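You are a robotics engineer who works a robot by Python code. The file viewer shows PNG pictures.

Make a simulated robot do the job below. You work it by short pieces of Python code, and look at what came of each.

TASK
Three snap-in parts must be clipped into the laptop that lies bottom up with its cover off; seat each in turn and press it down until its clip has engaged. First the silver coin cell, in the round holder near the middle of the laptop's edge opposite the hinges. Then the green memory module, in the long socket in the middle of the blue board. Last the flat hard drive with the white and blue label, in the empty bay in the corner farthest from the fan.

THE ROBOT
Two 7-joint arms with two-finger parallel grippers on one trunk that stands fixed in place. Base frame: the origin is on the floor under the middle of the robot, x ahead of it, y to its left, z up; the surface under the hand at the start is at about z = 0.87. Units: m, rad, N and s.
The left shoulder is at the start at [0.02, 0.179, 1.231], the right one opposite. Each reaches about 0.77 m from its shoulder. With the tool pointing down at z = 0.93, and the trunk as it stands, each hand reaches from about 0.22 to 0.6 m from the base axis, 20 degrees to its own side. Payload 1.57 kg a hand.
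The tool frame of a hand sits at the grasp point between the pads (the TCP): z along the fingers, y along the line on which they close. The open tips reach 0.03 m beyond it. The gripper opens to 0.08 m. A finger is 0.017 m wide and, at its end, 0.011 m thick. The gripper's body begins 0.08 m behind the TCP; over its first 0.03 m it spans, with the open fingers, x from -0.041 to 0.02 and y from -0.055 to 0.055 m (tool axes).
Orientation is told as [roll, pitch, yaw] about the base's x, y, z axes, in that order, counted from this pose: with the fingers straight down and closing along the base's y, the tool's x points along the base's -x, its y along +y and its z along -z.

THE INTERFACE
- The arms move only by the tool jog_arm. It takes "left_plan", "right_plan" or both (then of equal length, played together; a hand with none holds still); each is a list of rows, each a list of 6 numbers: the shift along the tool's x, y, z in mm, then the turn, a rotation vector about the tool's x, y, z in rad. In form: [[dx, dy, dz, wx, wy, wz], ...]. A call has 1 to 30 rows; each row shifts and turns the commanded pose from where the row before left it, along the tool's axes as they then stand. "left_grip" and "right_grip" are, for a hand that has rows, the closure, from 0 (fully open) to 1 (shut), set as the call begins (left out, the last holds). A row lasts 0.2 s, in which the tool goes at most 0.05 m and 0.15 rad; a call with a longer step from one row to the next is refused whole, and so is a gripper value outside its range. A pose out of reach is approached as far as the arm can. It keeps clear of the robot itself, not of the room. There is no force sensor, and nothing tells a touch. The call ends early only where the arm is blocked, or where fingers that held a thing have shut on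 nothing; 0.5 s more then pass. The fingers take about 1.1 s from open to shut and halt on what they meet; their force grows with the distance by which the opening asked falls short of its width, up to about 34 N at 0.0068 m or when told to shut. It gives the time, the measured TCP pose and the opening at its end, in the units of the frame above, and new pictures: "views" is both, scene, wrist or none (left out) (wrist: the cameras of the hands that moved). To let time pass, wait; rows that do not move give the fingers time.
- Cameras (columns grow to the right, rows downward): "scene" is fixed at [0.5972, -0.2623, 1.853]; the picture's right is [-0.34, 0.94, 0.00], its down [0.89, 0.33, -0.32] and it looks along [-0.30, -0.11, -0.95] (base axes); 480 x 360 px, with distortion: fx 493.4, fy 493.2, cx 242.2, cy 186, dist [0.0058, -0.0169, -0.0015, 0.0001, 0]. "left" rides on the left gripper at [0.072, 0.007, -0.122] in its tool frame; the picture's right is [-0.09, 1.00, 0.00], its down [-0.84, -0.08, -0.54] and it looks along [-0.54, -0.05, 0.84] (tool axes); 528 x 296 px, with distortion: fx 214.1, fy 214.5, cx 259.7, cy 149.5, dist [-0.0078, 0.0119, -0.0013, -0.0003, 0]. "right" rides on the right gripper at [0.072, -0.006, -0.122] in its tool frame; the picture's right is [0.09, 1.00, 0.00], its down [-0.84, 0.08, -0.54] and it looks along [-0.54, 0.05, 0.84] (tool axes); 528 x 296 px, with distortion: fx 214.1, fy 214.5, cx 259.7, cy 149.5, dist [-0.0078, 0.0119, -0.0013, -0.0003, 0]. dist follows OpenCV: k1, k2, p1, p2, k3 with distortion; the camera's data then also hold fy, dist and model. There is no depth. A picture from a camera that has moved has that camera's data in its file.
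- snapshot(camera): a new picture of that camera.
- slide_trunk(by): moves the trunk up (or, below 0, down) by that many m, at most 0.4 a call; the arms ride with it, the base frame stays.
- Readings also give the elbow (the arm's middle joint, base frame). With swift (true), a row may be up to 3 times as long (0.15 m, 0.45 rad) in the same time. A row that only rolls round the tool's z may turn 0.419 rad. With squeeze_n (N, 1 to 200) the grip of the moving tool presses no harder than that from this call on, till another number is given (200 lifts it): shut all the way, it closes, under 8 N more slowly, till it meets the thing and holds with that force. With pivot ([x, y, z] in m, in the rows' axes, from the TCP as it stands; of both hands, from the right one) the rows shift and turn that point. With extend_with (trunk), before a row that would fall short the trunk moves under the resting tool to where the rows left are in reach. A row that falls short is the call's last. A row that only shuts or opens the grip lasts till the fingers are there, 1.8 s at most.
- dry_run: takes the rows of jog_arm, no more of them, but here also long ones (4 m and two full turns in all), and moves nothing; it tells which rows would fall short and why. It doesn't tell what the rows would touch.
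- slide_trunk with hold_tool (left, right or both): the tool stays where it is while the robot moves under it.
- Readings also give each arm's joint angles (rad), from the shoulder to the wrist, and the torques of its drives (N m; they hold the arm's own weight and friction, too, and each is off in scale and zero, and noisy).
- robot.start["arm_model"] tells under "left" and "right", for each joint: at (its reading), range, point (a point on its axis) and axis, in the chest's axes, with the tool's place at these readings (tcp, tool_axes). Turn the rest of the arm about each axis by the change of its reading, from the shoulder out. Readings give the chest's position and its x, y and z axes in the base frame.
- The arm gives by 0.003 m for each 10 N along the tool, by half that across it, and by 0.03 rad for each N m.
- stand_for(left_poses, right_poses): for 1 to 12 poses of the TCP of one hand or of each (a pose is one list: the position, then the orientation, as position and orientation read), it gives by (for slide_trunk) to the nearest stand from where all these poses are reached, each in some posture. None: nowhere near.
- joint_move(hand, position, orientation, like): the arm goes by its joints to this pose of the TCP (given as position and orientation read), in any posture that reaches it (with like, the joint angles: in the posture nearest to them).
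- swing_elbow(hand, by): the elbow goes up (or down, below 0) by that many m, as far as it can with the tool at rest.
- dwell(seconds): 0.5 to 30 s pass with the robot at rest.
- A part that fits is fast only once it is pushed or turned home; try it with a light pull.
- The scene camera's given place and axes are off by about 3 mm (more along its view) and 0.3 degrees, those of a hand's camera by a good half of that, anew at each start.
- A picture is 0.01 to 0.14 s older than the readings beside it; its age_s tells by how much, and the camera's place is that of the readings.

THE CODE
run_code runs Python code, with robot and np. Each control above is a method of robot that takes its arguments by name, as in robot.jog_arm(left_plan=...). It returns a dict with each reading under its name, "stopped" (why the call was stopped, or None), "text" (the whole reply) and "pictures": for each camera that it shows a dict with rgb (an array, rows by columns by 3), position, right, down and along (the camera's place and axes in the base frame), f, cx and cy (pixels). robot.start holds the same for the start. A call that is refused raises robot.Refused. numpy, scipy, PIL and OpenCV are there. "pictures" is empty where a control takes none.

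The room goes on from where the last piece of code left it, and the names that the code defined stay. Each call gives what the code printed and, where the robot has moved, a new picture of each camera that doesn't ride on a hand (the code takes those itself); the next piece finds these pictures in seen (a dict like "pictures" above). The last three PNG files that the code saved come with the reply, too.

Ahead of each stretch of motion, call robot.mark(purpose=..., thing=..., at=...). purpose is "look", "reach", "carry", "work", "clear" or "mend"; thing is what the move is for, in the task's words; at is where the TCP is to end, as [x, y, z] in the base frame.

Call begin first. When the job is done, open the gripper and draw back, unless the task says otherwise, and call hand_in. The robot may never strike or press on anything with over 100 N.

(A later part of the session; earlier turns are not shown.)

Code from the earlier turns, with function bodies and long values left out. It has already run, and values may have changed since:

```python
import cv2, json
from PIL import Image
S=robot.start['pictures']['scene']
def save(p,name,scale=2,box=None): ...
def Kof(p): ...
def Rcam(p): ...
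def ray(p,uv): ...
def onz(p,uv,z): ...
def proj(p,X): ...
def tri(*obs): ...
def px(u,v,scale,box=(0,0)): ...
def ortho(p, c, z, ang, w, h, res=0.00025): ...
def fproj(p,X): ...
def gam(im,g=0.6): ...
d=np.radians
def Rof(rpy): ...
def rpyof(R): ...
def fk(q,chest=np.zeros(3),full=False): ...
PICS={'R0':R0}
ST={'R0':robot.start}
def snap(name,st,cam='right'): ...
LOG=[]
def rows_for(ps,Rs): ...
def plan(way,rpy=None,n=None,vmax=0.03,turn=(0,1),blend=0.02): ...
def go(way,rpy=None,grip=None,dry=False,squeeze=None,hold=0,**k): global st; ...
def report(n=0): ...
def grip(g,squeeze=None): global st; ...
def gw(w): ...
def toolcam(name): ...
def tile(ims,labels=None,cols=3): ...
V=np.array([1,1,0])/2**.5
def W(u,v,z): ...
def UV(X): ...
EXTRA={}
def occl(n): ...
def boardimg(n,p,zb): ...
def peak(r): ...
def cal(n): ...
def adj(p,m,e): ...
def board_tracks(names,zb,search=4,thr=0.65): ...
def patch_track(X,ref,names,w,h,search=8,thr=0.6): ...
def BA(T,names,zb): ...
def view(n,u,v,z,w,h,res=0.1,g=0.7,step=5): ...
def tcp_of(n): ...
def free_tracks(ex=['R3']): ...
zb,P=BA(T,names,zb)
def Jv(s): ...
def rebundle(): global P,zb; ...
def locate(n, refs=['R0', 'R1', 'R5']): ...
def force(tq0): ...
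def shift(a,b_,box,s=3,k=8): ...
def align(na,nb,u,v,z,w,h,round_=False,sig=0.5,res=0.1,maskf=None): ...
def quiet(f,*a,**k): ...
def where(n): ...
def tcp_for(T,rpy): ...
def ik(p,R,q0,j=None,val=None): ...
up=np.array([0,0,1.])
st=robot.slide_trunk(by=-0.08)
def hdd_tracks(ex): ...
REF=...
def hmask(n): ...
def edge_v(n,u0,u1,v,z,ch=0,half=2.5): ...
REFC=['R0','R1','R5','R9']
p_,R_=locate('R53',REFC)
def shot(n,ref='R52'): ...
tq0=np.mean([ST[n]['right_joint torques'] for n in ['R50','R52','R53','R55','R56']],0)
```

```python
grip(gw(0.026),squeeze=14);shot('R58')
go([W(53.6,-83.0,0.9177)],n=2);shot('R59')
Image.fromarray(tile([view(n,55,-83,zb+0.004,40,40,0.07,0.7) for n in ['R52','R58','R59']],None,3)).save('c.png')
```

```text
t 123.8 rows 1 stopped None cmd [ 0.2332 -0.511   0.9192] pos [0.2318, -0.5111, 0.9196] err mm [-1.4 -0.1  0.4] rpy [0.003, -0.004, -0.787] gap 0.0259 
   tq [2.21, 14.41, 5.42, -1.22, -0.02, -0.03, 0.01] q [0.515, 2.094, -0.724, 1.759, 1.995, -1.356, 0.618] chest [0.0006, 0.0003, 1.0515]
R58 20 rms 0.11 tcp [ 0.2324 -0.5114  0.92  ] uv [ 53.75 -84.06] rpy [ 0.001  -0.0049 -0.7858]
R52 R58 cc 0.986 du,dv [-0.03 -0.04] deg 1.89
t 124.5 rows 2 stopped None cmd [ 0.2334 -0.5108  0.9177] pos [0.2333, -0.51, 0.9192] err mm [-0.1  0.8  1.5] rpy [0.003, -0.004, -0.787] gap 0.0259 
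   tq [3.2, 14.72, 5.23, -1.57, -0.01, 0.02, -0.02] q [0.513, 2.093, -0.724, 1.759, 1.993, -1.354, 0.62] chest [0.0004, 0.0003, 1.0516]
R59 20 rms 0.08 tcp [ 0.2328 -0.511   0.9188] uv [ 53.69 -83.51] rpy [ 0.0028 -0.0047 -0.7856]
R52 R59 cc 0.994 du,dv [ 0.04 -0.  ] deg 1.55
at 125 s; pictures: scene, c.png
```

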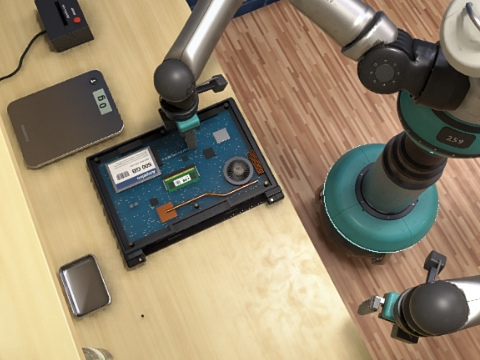

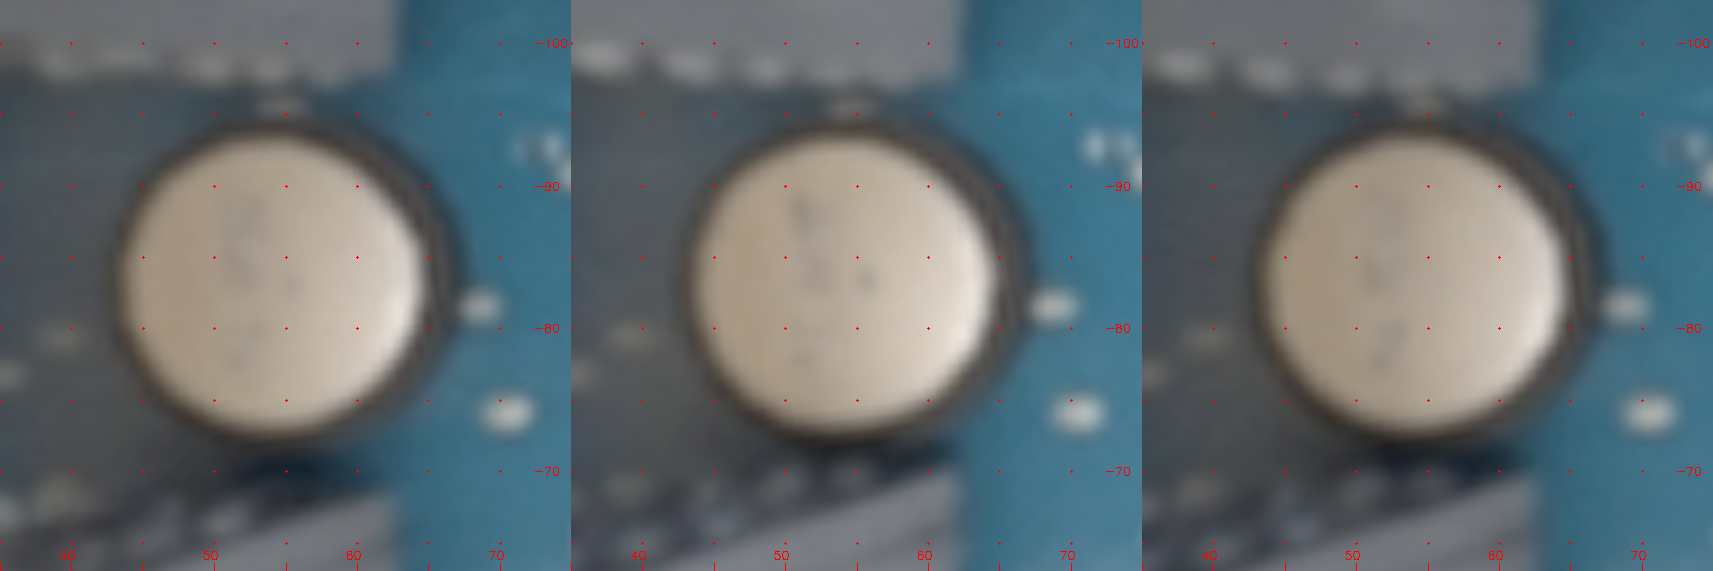

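```python
def coin_shift(ref,n):
    def f(n,w):
        im=cv2.cvtColor(ortho(cal(n),W(54,-83,0),zb+0.004,d(135),w/1000,w/1000,0.0001),cv2.COLOR_RGB2GRAY).astype(np.float32)
        return cv2.GaussianBlur(im,(0,0),4)-cv2.GaussianBlur(im,(0,0),12)
    A_=f(ref,36)[140:305,60:300];B_=f(n,36)[110:335,30:330]
    mx,x,y=peak(cv2.matchTemplate(B_,A_,cv2.TM_CCOEFF_NORMED));return np.round([(x-30)*.1,(y-30)*.1],2)
def side():
    J=Jv(st)[4:6,:2];F=np.linalg.solve(J,-(np.array(st['right_joint torques'])-tq0)[4:6]);return float(F@V[:2])
tq0=np.mean([ST[n]['right_joint torques'] for n in ['R50','R52','R53','R55','R56','R58','R59']],0)
k=60
for v_ in [-80.8,-80.3,-79.9,-79.55,-79.2,-78.9]:
    quiet(go,[W(53.6,v_,0.9179)],n=2)
    n='R%d'%k;k+=1;snap(n,st);EXTRA[n]=EXTRA['R5'];p_,R_=quiet(locate,n,REFC)
    cs=coin_shift('R59',n);f_=side();print(n,'cmd',v_,'tip',np.round(UV(p_+0.03*R_[:,2]),2),'z',p_[2].round(4),'coin',cs,'Fv %.2f'%f_,st['right_joint torques'])
    if abs(cs[1])>0.35 or f_<-1.1: break
Image.fromarray(tile([view(m,55,-83,zb+0.004,40,40,0.07,0.7) for m in ['R59','R%d'%(k-2),n]],None,3)).save('c.png')
```

```text
R60 cmd -80.8 tip [ 53.07 -81.65] z 0.919 coin [-0.05 -0.  ] Fv 0.35 [2.5, 14.38, 5.52, -1.8, -0.05, -0.12, 0.03]
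R61 cmd -80.3 tip [ 52.54 -81.  ] z 0.9182 coin [-0.07  0.01] Fv -0.15 [3.05, 15.4, 5.06, -1.42, 0.13, -0.17, -0.06]
R62 cmd -79.9 tip [ 53.08 -80.2 ] z 0.9191 coin [-0.04  0.02] Fv -0.56 [2.85, 14.14, 5.04, -1.66, 0.1, 0.04, -0.04]
R63 cmd -79.55 tip [ 52.89 -80.34] z 0.9189 coin [-0.06  0.04] Fv 0.02 [2.94, 14.29, 5.32, -1.47, 0.03, -0.1, -0.04]
R64 cmd -79.2 tip [ 53.71 -80.18] z 0.9187 coin [-0. -0.] Fv -0.99 [2.95, 15.3, 5.27, -1.26, 0.26, -0.01, 0.01]
R65 cmd -78.9 tip [ 53.74 -80.03] z 0.9189 coin [-0.05  0.04] Fv -1.72 [2.65, 13.83, 5.86, -1.73, 0.22, 0.34, -0.01]
at 128 s; pictures: scene, c.png
```

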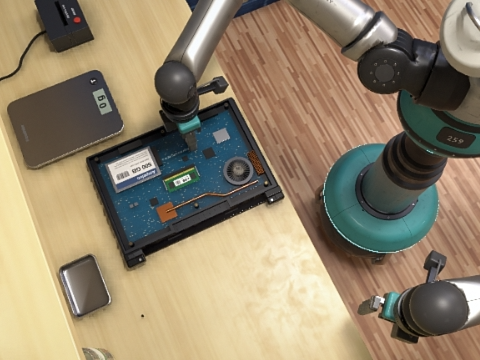

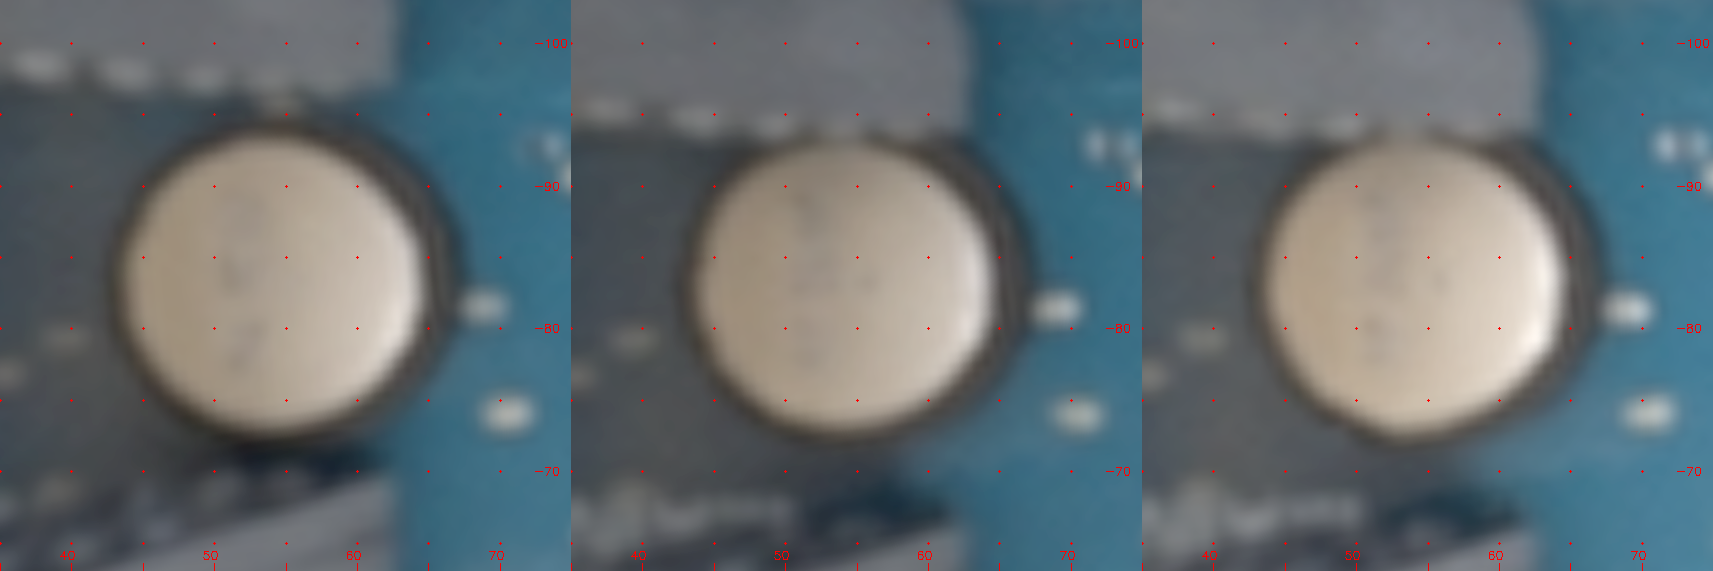

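```python
for v_ in [-84.9,-85.4,-85.8,-86.15,-86.5,-86.8,-87.1]:
    quiet(go,[W(53.6,v_,0.9179)],n=3 if v_==-84.9 else 2)
    n='R%d'%k;k+=1;snap(n,st);EXTRA[n]=EXTRA['R5'];p_,R_=quiet(locate,n,REFC)
    def f(n,w=36):
        im=cv2.cvtColor(ortho(cal(n),W(54,-83,0),zb+0.004,d(135),w/1000,w/1000,0.0001),cv2.COLOR_RGB2GRAY).astype(np.float32)
        return cv2.GaussianBlur(im,(0,0),4)-cv2.GaussianBlur(im,(0,0),12)
    mx,x,y=peak(cv2.matchTemplate(f(n)[30:240,30:330],f('R59')[60:210,60:300],cv2.TM_CCOEFF_NORMED));cs=np.round([(x-30)*.1,(y-30)*.1],2)
    f_=side();print(n,'cmd',v_,'tip',np.round(UV(p_+0.03*R_[:,2]),2),'z',p_[2].round(4),'coin',cs,'Fv %.2f'%f_,st['right_joint torques'])
    if abs(cs[1])>0.35 or f_>1.0: break
Image.fromarray(tile([view(m,55,-83,zb+0.004,40,40,0.07,0.7) for m in ['R59','R%d'%(k-2),n]],None,3)).save('c.png')
```

```text
R66 cmd -84.9 tip [ 53.27 -84.52] z 0.9189 coin [-0.04  0.04] Fv -0.29 [3.26, 15.57, 5.07, -1.54, 0.07, -0.03, -0.05]
R67 cmd -85.4 tip [ 53.68 -85.89] z 0.9189 coin [ 0.03 -0.02] Fv -0.44 [3.02, 15.4, 5.18, -1.38, 0.1, -0.01, -0.03]
R68 cmd -85.8 tip [ 53.68 -85.81] z 0.919 coin [-0.01 -0.06] Fv 0.11 [2.57, 14.65, 5.24, -1.57, 0.01, -0.11, -0.02]
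R69 cmd -86.15 tip [ 53.69 -85.8 ] z 0.9189 coin [ 0.01 -0.07] Fv -0.12 [2.56, 14.52, 5.24, -1.45, 0.03, -0.04, 0.02]
R70 cmd -86.5 tip [ 52.77 -86.11] z 0.9188 coin [-0.07 -0.04] Fv 0.21 [2.34, 14.15, 5.67, -1.78, 0.01, -0.15, -0.05]
R71 cmd -86.8 tip [ 53.13 -86.58] z 0.9187 coin [-0.02  0.01] Fv 0.63 [2.86, 15.91, 5.09, -1.49, -0.05, -0.24, -0.04]
R72 cmd -87.1 tip [ 53.17 -86.69] z 0.9187 coin [-0.01 -0.04] Fv 1.16 [2.75, 15.82, 5.07, -1.72, -0.16, -0.3, -0.04]
at 132 s; pictures: scene, c.png
```

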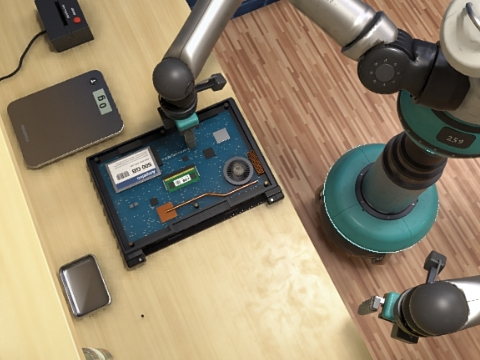

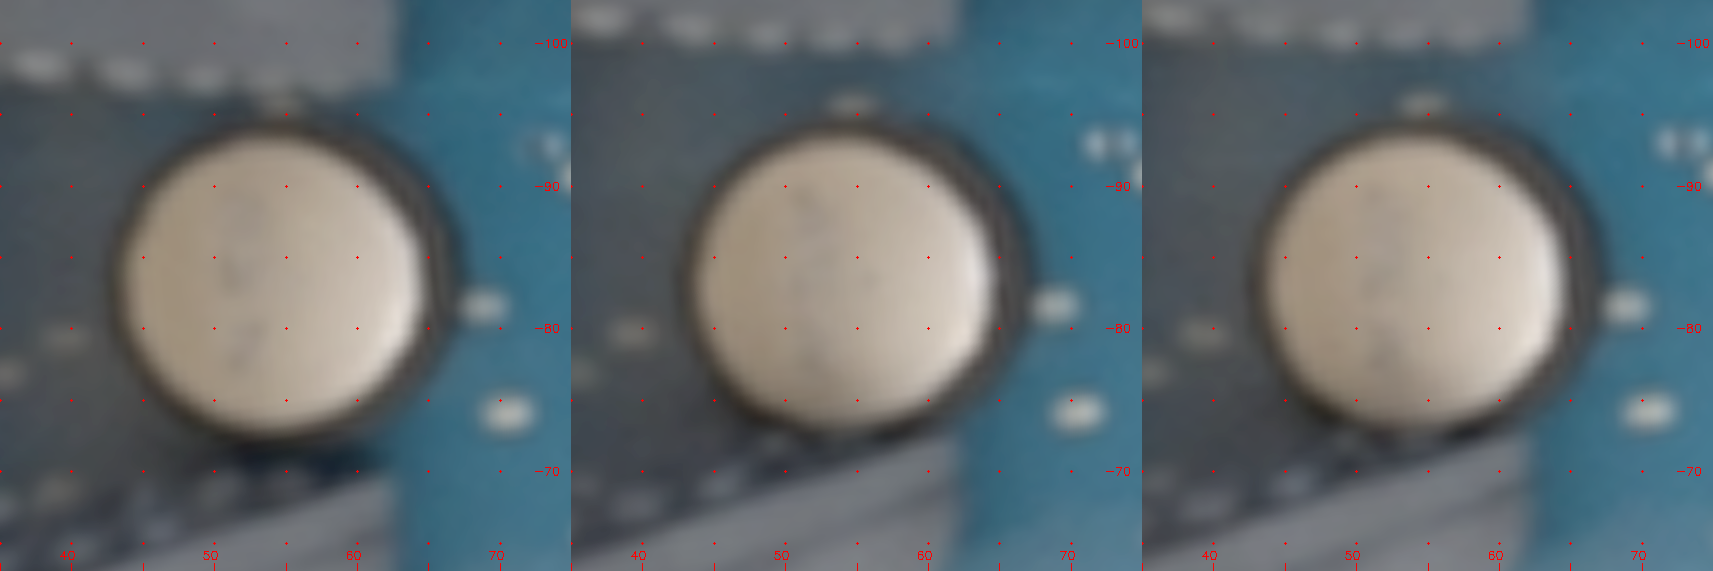

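```python
for z_ in [0.9187,0.9194]:
    quiet(go,[W(53.6,-87.2,z_)],n=2)
    n='R%d'%k;k+=1;snap(n,st);EXTRA[n]=EXTRA['R5'];p_,R_=quiet(locate,n,REFC)
    mx,x,y=peak(cv2.matchTemplate(f(n)[30:240,30:330],f('R59')[60:210,60:300],cv2.TM_CCOEFF_NORMED));cs=np.round([(x-30)*.1,(y-30)*.1],2)
    print(n,'cmd',z_,'tip',np.round(UV(p_+0.03*R_[:,2]),2),'z',p_[2].round(4),'coin',cs,'Fv %.2f'%side(),st['right_joint torques']);force(tq0)
Image.fromarray(tile([view(m,55,-83,zb+0.004,40,40,0.07,0.7) for m in ['R72','R%d'%(k-2),n]],None,3)).save('c.png')
for c_,R_c,s in LOG:
    if 89<s['time']<93:
        P_,Rt=fk(s['right_joint angles'],np.array(s['chest position']));print(s['time'],UV(P_+Rt[:,2]*.03),P_[2],s['right_joint torques'])
```

```text
R73 cmd 0.9187 tip [ 53.17 -86.72] z 0.9187 coin [-0.01 -0.04] Fv 1.15 [2.52, 15.48, 5.16, -1.86, -0.15, -0.31, -0.02]
force on tip [ 1.2  0.6 -0.7]
R74 cmd 0.9194 tip [ 53.15 -86.52] z 0.9195 coin [-0.01  0.03] Fv 0.58 [2.3, 15.93, 5.49, -1.85, -0.05, -0.22, -0.01]
force on tip [ 0.9  0.3 -1.5]
90.0 [-103.7678  -69.9654] 0.9339012429220215 [5.96, 18.66, 5.22, -1.59, -0.18, 0.15, -0.05]
91.3 [-103.5323  -68.853 ] 0.9198972836765954 [4.93, 18.82, 5.43, -1.23, 0.46, -0.01, -0.01]
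91.8 [-103.8061  -69.3264] 0.9195531405213075 [4.37, 16.96, 4.67, -0.83, 0.35, 0.02, 0.14]
92.4 [-103.611   -68.7882] 0.919106930245372 [5.13, 16.8, 4.42, -1.23, 0.1, 0.06, -0.08]
at 133 s; pictures: scene, c.png
```

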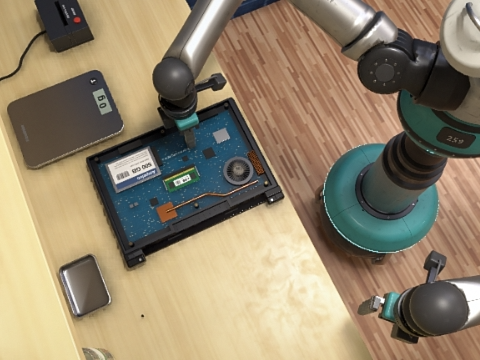

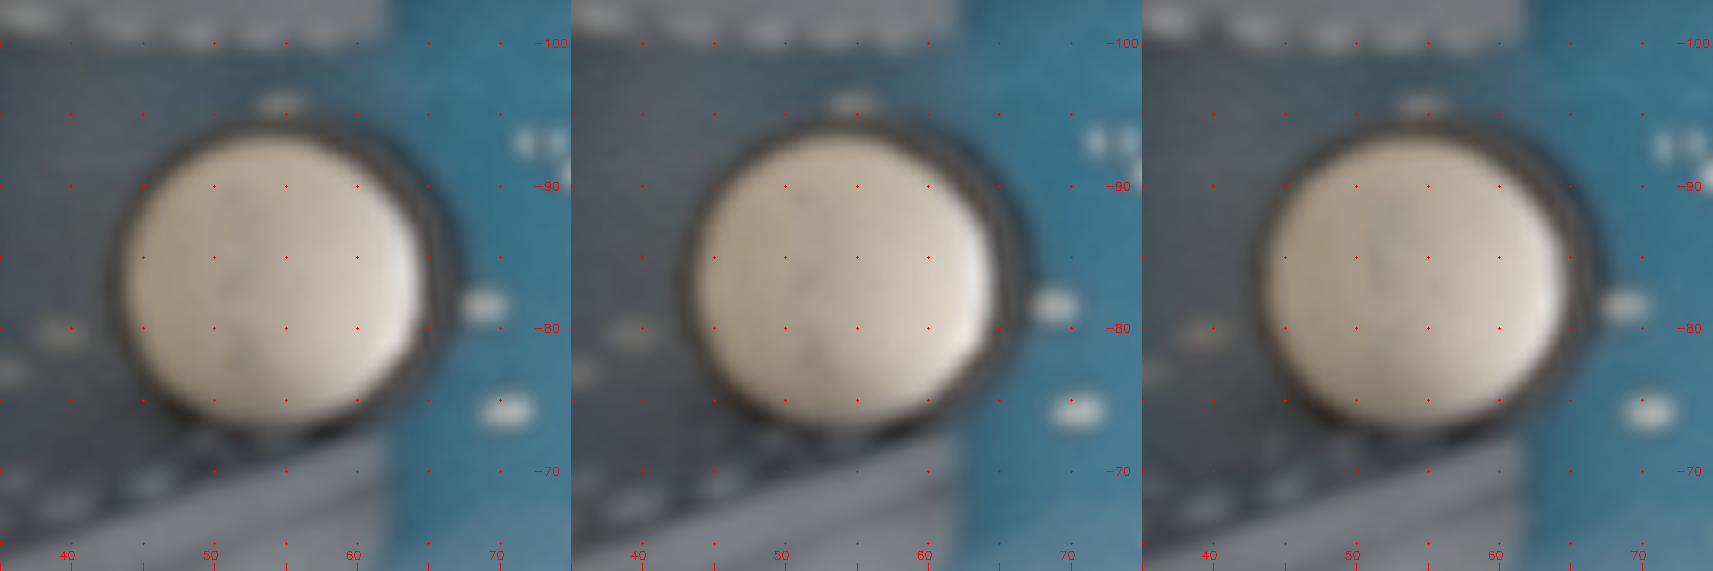

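```python
go([W(53.6,-82.8,0.9177)],n=3)
def obs(tag,ref='R59'):
    global k
    n='R%d'%k;k+=1;snap(n,st);EXTRA[n]=EXTRA['R5'];p_,R_=quiet(locate,n,REFC)
    mx,x,y=peak(cv2.matchTemplate(f(n)[80:280,30:330],f(ref)[110:250,60:300],cv2.TM_CCOEFF_NORMED));cs=np.round([(x-30)*.1,(y-30)*.1],2)
    tip=UV(p_+0.03*R_[:,2]);print(n,tag,'tip',np.round(tip,2),'z',p_[2].round(4),'coin',cs,'gap',st['right_finger_gap'],st['right_joint torques']);force(tq0);return n,tip,p_[2],cs
n0,tip,z0,cs=obs('open')
if abs(tip[1]+83.42)<0.55 and z0<0.9191:
    quiet(grip,1,squeeze=1);n1,tip,z1,cs=obs('pinched')
    for z_ in [0.9184,0.9189,0.9194]:
        quiet(go,[W(53.6,-82.8,z_)],n=2);n,tip,z2,cs=obs(z_,n1)
        if abs(cs[0])>0.2 or z2-z1>0.0006: break
    Image.fromarray(tile([view(m,55,-83,zb+0.004,40,40,0.07,0.7) for m in [n0,n1,n]],None,3)).save('c.png')
```

```text
t 134.3 rows 3 stopped None cmd [ 0.2336 -0.5106  0.9177] pos [0.2335, -0.5108, 0.9164] err mm [-0.1 -0.2 -1.3] rpy [0.003, -0.004, -0.787] gap 0.0261 
   tq [2.47, 14.22, 5.52, -1.59, -0.01, -0.02, 0.02] q [0.515, 2.089, -0.726, 1.761, 1.99, -1.353, 0.623] chest [0.0004, 0.0003, 1.0516]
R75 open tip [ 53.57 -83.17] z 0.9178 coin [-0.08 -0.04] gap 0.0261 [2.47, 14.22, 5.52, -1.59, -0.01, -0.02, 0.02]
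force on tip [-0.4  0.1  0.7]
R76 pinched tip [ 53.49 -83.34] z 0.9177 coin [-0.1  -0.04] gap 0.0198 [2.57, 14.49, 5.6, -1.51, 0.14, 0.08, -0.04]
force on tip [-0.7 -0.4  0.3]
R77 0.9184 tip [ 52.96 -82.48] z 0.9202 coin [-1.33  0.99] gap 0.0198 [2.37, 14.26, 5.5, -1.92, 0.12, -0.17, 0.02]
force on tip [ 0.2 -0.3  0.1]
at 136 s; pictures: scene, c.png
```

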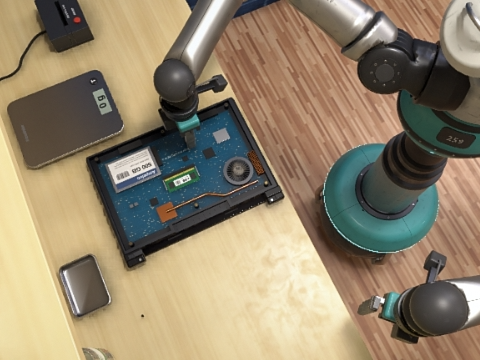

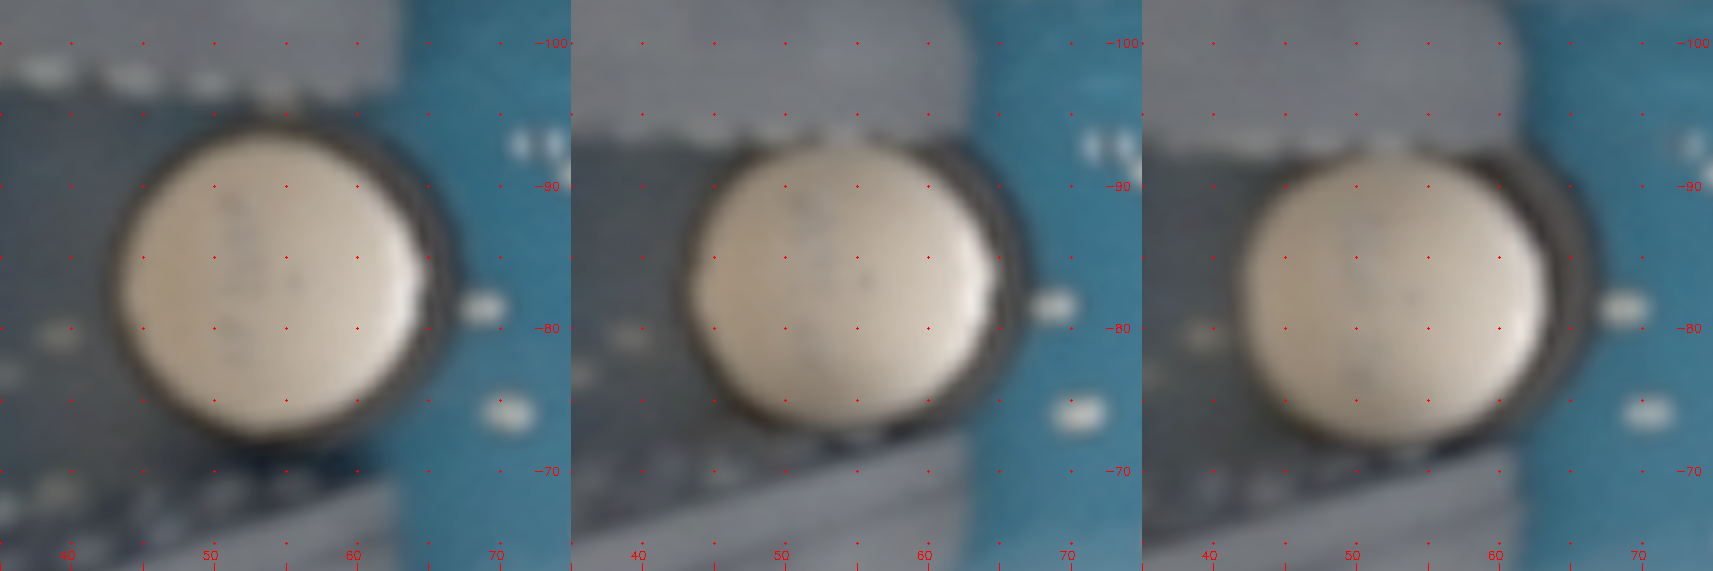

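```python
for bx in [(253,116,269,131),(256,108,268,115),(254,129,268,138),(254,108,268,138)]:
    print(bx,shift(PICS['R76'],PICS['R77'],bx),shift(PICS['R51'],PICS['R77'],bx),shift(PICS['R51'],PICS['R76'],bx))
Image.fromarray(tile([cv2.resize(np.asarray(PICS[n]['rgb'])[97:147,237:287].astype(np.uint8),None,fx=11,fy=11,interpolation=cv2.INTER_CUBIC) for n in ['R51','R76','R77']])).save('c.png')
for n in ['R59','R72','R73','R74','R75','R76','R77']: print(n,ST[n]['right_position'],ST[n]['right_joint angles'],PICS[n]['position'])
```

```text
(253, 116, 269, 131) (0.995, 0.04, -0.23) (0.998, 0.15, 0.04) (0.994, 0.21, 0.19)
(256, 108, 268, 115) (0.991, 0.25, -0.29) (0.998, -0.09, 0.01) (0.991, -0.27, 0.32)
(254, 129, 268, 138) (0.988, -0.11, -0.35) (0.992, -0.02, 0.08) (0.995, 0.07, 0.43)
(254, 108, 268, 138) (0.993, 0.13, -0.28) (0.996, -0.05, 0.07) (0.995, -0.18, 0.35)
R59 [0.2333, -0.51, 0.9192] [0.513, 2.093, -0.724, 1.759, 1.993, -1.354, 0.62] [ 0.1761 -0.4643  1.0396]
R72 [0.2309, -0.513, 0.919] [0.522, 2.094, -0.737, 1.754, 1.993, -1.353, 0.609] [ 0.1753 -0.4663  1.0387]
R73 [0.2309, -0.513, 0.919] [0.522, 2.094, -0.737, 1.754, 1.993, -1.353, 0.609] [ 0.1753 -0.4663  1.0387]
R74 [0.2318, -0.5137, 0.9193] [0.52, 2.094, -0.733, 1.752, 1.995, -1.356, 0.609] [ 0.1758 -0.4669  1.0399]
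R75 [0.2335, -0.5108, 0.9164] [0.515, 2.089, -0.726, 1.761, 1.99, -1.353, 0.623] [ 0.1769 -0.4643  1.0396]
R76 [0.2334, -0.5109, 0.9163] [0.515, 2.089, -0.726, 1.761, 1.99, -1.353, 0.623] [ 0.1768 -0.4644  1.0395]
R77 [0.2347, -0.5106, 0.9202] [0.513, 2.089, -0.716, 1.758, 1.991, -1.36, 0.623] [ 0.1771 -0.4632  1.041 ]
at 136 s; pictures: c.png
```

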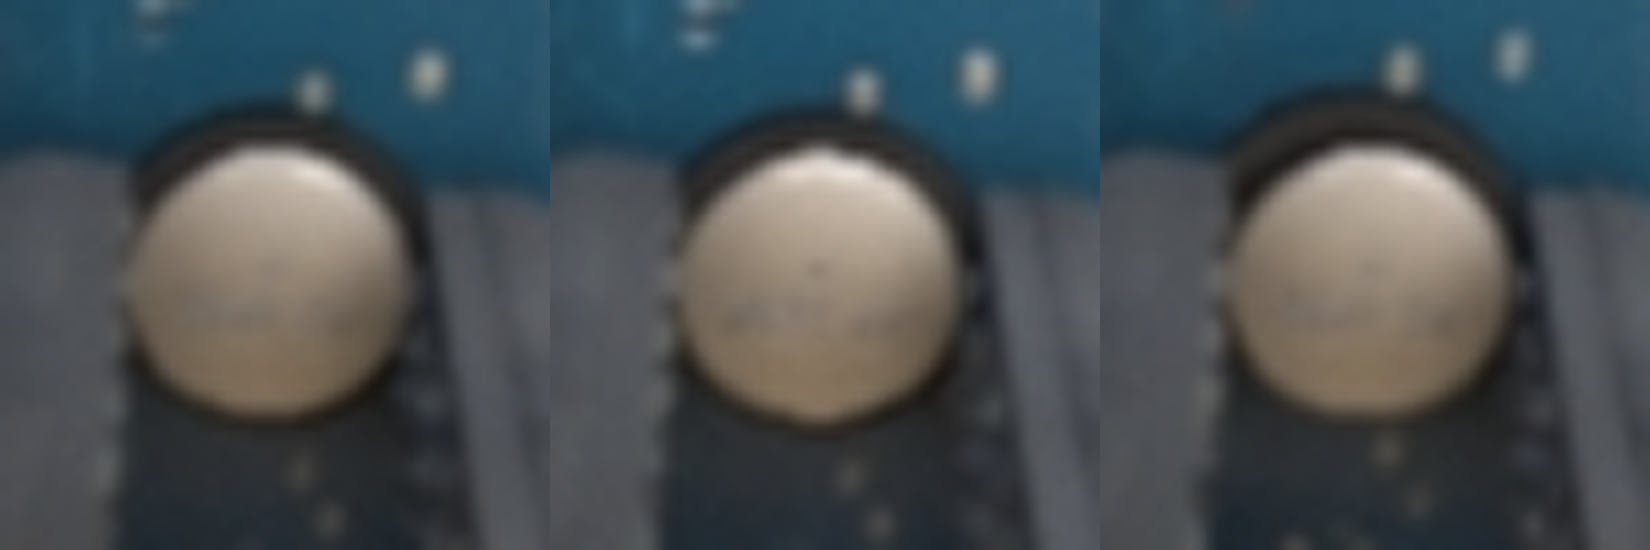

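```python
robot.mark(purpose='mend',thing='silver coin cell',at=list(W(53.6,-83.3,0.919)))
go([W(53.6,-83.3,0.934)],n=3,grip=1,squeeze=6)
go([W(53.6,-83.6,0.9178)],n=4)
grip(gw(0.026),squeeze=30)
go([W(53.6,-83.3,0.925)],n=2);nA,*_=obs('placed')
robot.mark(purpose='work',thing='silver coin cell',at=list(W(53.6,-83.3,0.922)))
grip(1,squeeze=14)
A=W(53.6,-83.3,0.9210)
go([A,A+np.array([-0.0015,-0.0005,-0.013])],n=6,hold=3,blend=0.001);force(tq0)
go([A,A+up*0.004],n=5,blend=0.001)
grip(gw(0.026),squeeze=30);nB,*_=obs('pressed')
Image.fromarray(tile([view(m,55,-83,zb+0.004,40,40,0.07,0.7) for m in ['R59',nA,nB]],None,3)).save('c.png')
```

```text
t 137.3 rows 3 stopped None cmd [ 0.2332 -0.511   0.934 ] pos [0.2341, -0.5107, 0.9356] err mm [0.9 0.3 1.6] rpy [0.003, -0.006, -0.787] gap 0.0191 
   tq [2.25, 14.28, 5.44, -1.81, 0.07, -0.21, -0.05] q [0.515, 2.103, -0.682, 1.742, 2.009, -1.4, 0.614] chest [0.0004, 0.0003, 1.0516]
t 138.5 rows 4 stopped None cmd [ 0.233  -0.5112  0.9178] pos [0.2329, -0.5112, 0.9187] err mm [-0.1  0.   0.9] rpy [0.003, -0.004, -0.787] gap 0.0191 
   tq [3.09, 14.95, 5.21, -1.42, -0.03, 0.05, 0.03] q [0.517, 2.087, -0.723, 1.756, 1.988, -1.358, 0.621] chest [0.0004, 0.0003, 1.0516]
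t 139.6 rows 1 stopped None cmd [ 0.233  -0.5112  0.9178] pos [0.2332, -0.5115, 0.9179] err mm [ 0.2 -0.3  0.1] rpy [0.003, -0.006, -0.787] gap 0.0261 
   tq [2.73, 14.23, 5.3, -1.38, -0.04, -0.01, 0.03] q [0.517, 2.086, -0.724, 1.758, 1.986, -1.356, 0.621] chest [0.0004, 0.0003, 1.0516]
t 140.3 rows 2 stopped None cmd [ 0.2332 -0.511   0.925 ] pos [0.2329, -0.5113, 0.9258] err mm [-0.3 -0.3  0.8] rpy [0.003, -0.006, -0.787] gap 0.0261 
   tq [2.86, 15.16, 5.27, -1.66, 0.06, -0.17, -0.02] q [0.517, 2.093, -0.705, 1.751, 1.997, -1.377, 0.618] chest [0.0004, 0.0003, 1.0516]
R78 placed tip [ 53.06 -83.19] z 0.926 coin [-0.65 -0.02] gap 0.0261 [2.86, 15.16, 5.27, -1.66, 0.06, -0.17, -0.02]
force on tip [ 0.5 -0.1 -0.6]
t 141.9 rows 1 stopped None cmd [ 0.2332 -0.511   0.925 ] pos [0.2329, -0.5114, 0.9259] err mm [-0.3 -0.4  0.9] rpy [0.003, -0.006, -0.787] gap 0.0 
   tq [2.6, 14.92, 5.33, -1.66, 0.02, -0.07, -0.03] q [0.518, 2.093, -0.705, 1.751, 1.997, -1.377, 0.618] chest [0.0004, 0.0003, 1.0516]
t 143.8 rows 9 stopped None cmd [ 0.2317 -0.5115  0.908 ] pos [0.2338, -0.5104, 0.9209] err mm [ 2.1  1.1 12.9] rpy [0.002, -0.009, -0.786] gap 0.0 
   tq [-1.4, 5.9, -0.63, -0.04, -0.36, 0.1, -0.03] q [0.52, 2.087, -0.719, 1.752, 1.986, -1.361, 0.621] chest [-0.0013, 0.0027, 1.0514]
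force on tip [-1.5  1.8 24.8]
t 145.2 rows 5 stopped None cmd [ 0.2332 -0.511   0.925 ] pos [0.2333, -0.5106, 0.9254] err mm [0.1 0.4 0.4] rpy [-0.002, 0.003, -0.787] gap 0.0 
   tq [2.87, 15.65, 5.5, -1.61, 0.07, -0.14, 0.0] q [0.513, 2.087, -0.698, 1.745, 1.993, -1.388, 0.621] chest [-0.0, -0.0008, 1.0512]
t 146.0 rows 1 stopped None cmd [ 0.2332 -0.511   0.925 ] pos [0.2333, -0.5105, 0.9256] err mm [0.1 0.5 0.6] rpy [-0.002, 0.003, -0.787] gap 0.026 
   tq [2.81, 15.21, 5.38, -1.67, 0.03, -0.08, -0.02] q [0.513, 2.087, -0.698, 1.747, 1.993, -1.388, 0.621] chest [-0.0, -0.0008, 1.0512]
R79 pressed tip [ 53.3  -83.12] z 0.926 coin [-0.   -0.03] gap 0.026 [2.81, 15.21, 5.38, -1.67, 0.03, -0.08, -0.02]
force on tip [ 0.2  0.  -0.6]
at 146 s; pictures: scene, c.png
```

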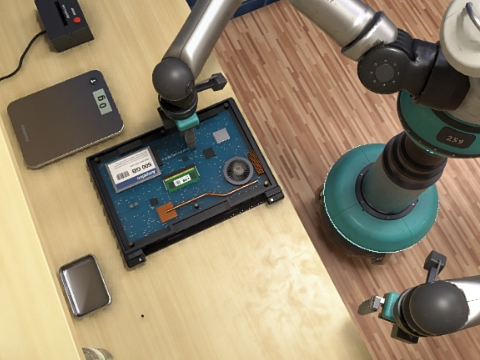

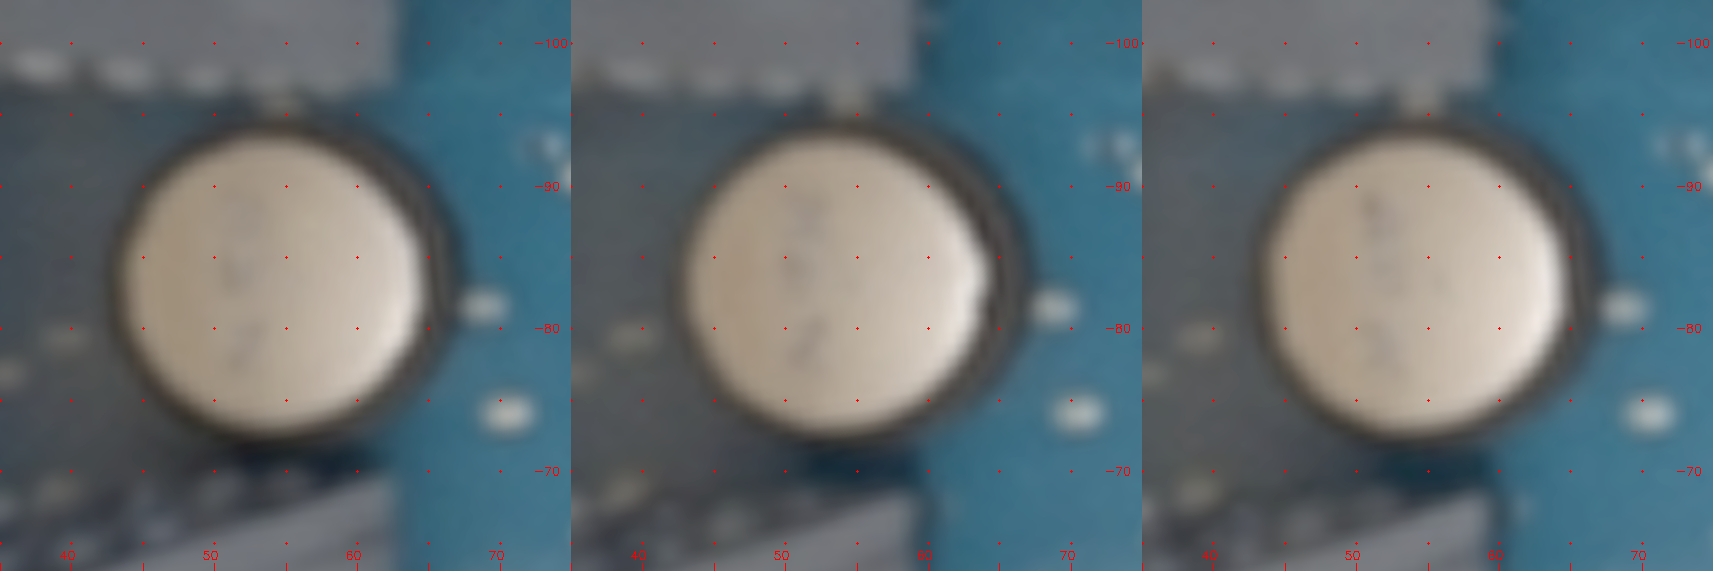

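```python
quiet(go,[W(53.6,-81.4,0.923),W(53.6,-81.4,0.9182)],n=3,blend=0.001)
for v_ in [-80.4,-79.9,-79.5,-79.2,-78.9,-78.6]:
    quiet(go,[W(53.6,v_,0.9180)],n=2)
    n='R%d'%k;k+=1;snap(n,st);EXTRA[n]=EXTRA['R5'];p_,R_=quiet(locate,n,REFC)
    cs=coin_shift('R59',n);f_=side();print(n,'cmd',v_,'tip',np.round(UV(p_+0.03*R_[:,2]),2),'z',p_[2].round(4),'coin',cs,'Fv %.2f'%f_,st['right_joint torques'])
    if abs(cs[1])>0.35 or f_<-0.9: break
Image.fromarray(tile([view(m,55,-83,zb+0.004,40,40,0.07,0.7) for m in ['R59',n]],None,2)).save('c.png')
```

```text
R80 cmd -80.4 tip [ 53.4  -80.67] z 0.9194 coin [-0.09 -0.02] Fv -0.29 [3.28, 15.65, 5.11, -1.33, 0.05, 0.0, -0.02]
R81 cmd -79.9 tip [ 53.12 -80.16] z 0.9195 coin [-0.1   0.06] Fv -1.20 [2.47, 13.86, 5.75, -1.59, 0.17, 0.2, -0.02]
at 148 s; pictures: scene, c.png
```

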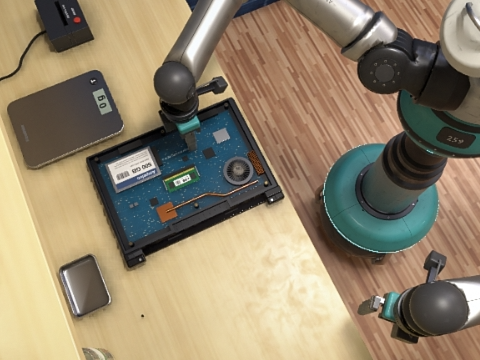

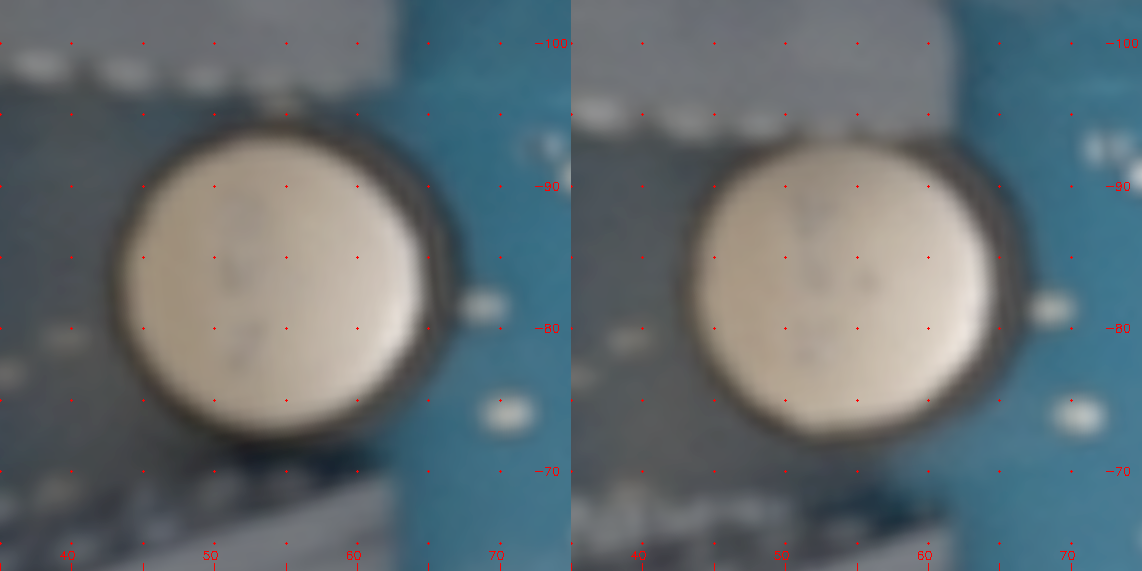

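```python
st=robot.dwell(seconds=0.5);print('Fv',side())
E=W(90,-35,1.0)
way=[W(53.6,-80.5,0.96),E]
txt=go(way,dry=True);print(txt)
robot.mark(purpose='clear',thing='silver coin cell',at=list(E))
grip(gw(0.040),squeeze=200)
if 'every' in txt:
    go([W(53.6,-80.5,0.945)],n=3)
    go([E],grip=0,vmax=0.03)
    RF=snap('RF',st);save(RF,'r.png',3);locate('RF',['R0','R1','R9','R17','R22'])
    quiet(locate,'R29',REF);quiet(locate,'R25',REF)
    align('R59','RF',54,-83,zb+0.004,30,30,12)
    align('R29','RF',4,-3.5,zb+0.0062,44,24,sig=0.9);align('R25','RF',4,-3.5,zb+0.0062,44,24,sig=0.9)
    for n in ['R49','R79']:
        align('R29',n,4,-3.5,zb+0.0062,44,24,sig=0.9)
    align('R44','RF',-70,-66,zb+0.007,80,56,sig=1.2)
    Image.fromarray(view('RF',-10,-45,zb+0.005,270,170,0.2,0.7,20)).save('b.png')
    SF=robot.snapshot(camera='scene')['pictures']['scene']
    Image.fromarray(tile([cv2.resize(np.asarray(p['rgb']).astype(np.uint8),None,fx=2,fy=2,interpolation=cv2.INTER_CUBIC) for p in(S,SF)],None,2)).save('s.png')
    print('laptop',shift(S,SF,(110,195,200,270)))
```

```text
Fv -1.5267817307938985
every row is in reach
t 149.1 rows 1 stopped None cmd [ 0.2356 -0.5086  0.918 ] pos [0.2368, -0.5076, 0.9197] err mm [1.2 1.  1.7] rpy [-0.002, 0.002, -0.785] gap 0.0403 
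   tq [3.19, 15.68, 4.97, -1.54, 0.07, 0.0, -0.03] q [0.504, 2.075, -0.696, 1.754, 1.981, -1.375, 0.639] chest [-0.0001, -0.0008, 1.0512]
t 150.1 rows 3 stopped None cmd [ 0.2352 -0.509   0.945 ] pos [0.2354, -0.5094, 0.9457] err mm [ 0.2 -0.4  0.7] rpy [-0.002, 0.002, -0.785] gap 0.0403 
   tq [2.5, 15.21, 5.45, -1.66, 0.03, -0.06, 0.0] q [0.506, 2.098, -0.635, 1.724, 2.012, -1.449, 0.62] chest [-0.0001, -0.0007, 1.0512]
t 151.5 rows 5 stopped None cmd [ 0.2416 -0.4511  1.    ] pos [0.2435, -0.4512, 1.0029] err mm [ 1.9 -0.1  2.9] rpy [-0.004, 0.0, -0.785] gap 0.08 
   tq [3.07, 13.06, 4.76, -1.89, 0.13, -0.14, 0.03] q [0.442, 2.192, -0.403, 1.827, 2.133, -1.541, 0.771] chest [0.0006, 0.0001, 1.0509]
RF 20 rms 0.09 tcp [ 0.2426 -0.4512  1.0038] uv [ 89.19 -34.52] rpy [-0.0049 -0.0007 -0.7862]
R59 RF cc 0.909 du,dv [-0.05 -0.14] deg 19.18
R29 RF cc 0.936 du,dv [-0.45 -0.2 ] deg -0.07
R25 RF cc 0.940 du,dv [0.01 0.25] deg 0.11
R29 R49 cc 0.969 du,dv [-0.36  0.12] deg -0.18
R29 R79 cc 0.967 du,dv [-0.33  0.08] deg -0.08
R44 RF cc 0.875 du,dv [-0.61  0.02] deg -0.20
laptop (0.998, 0.07, 0.09)
at 152 s; pictures: scene, r.png, b.png, s.png
```

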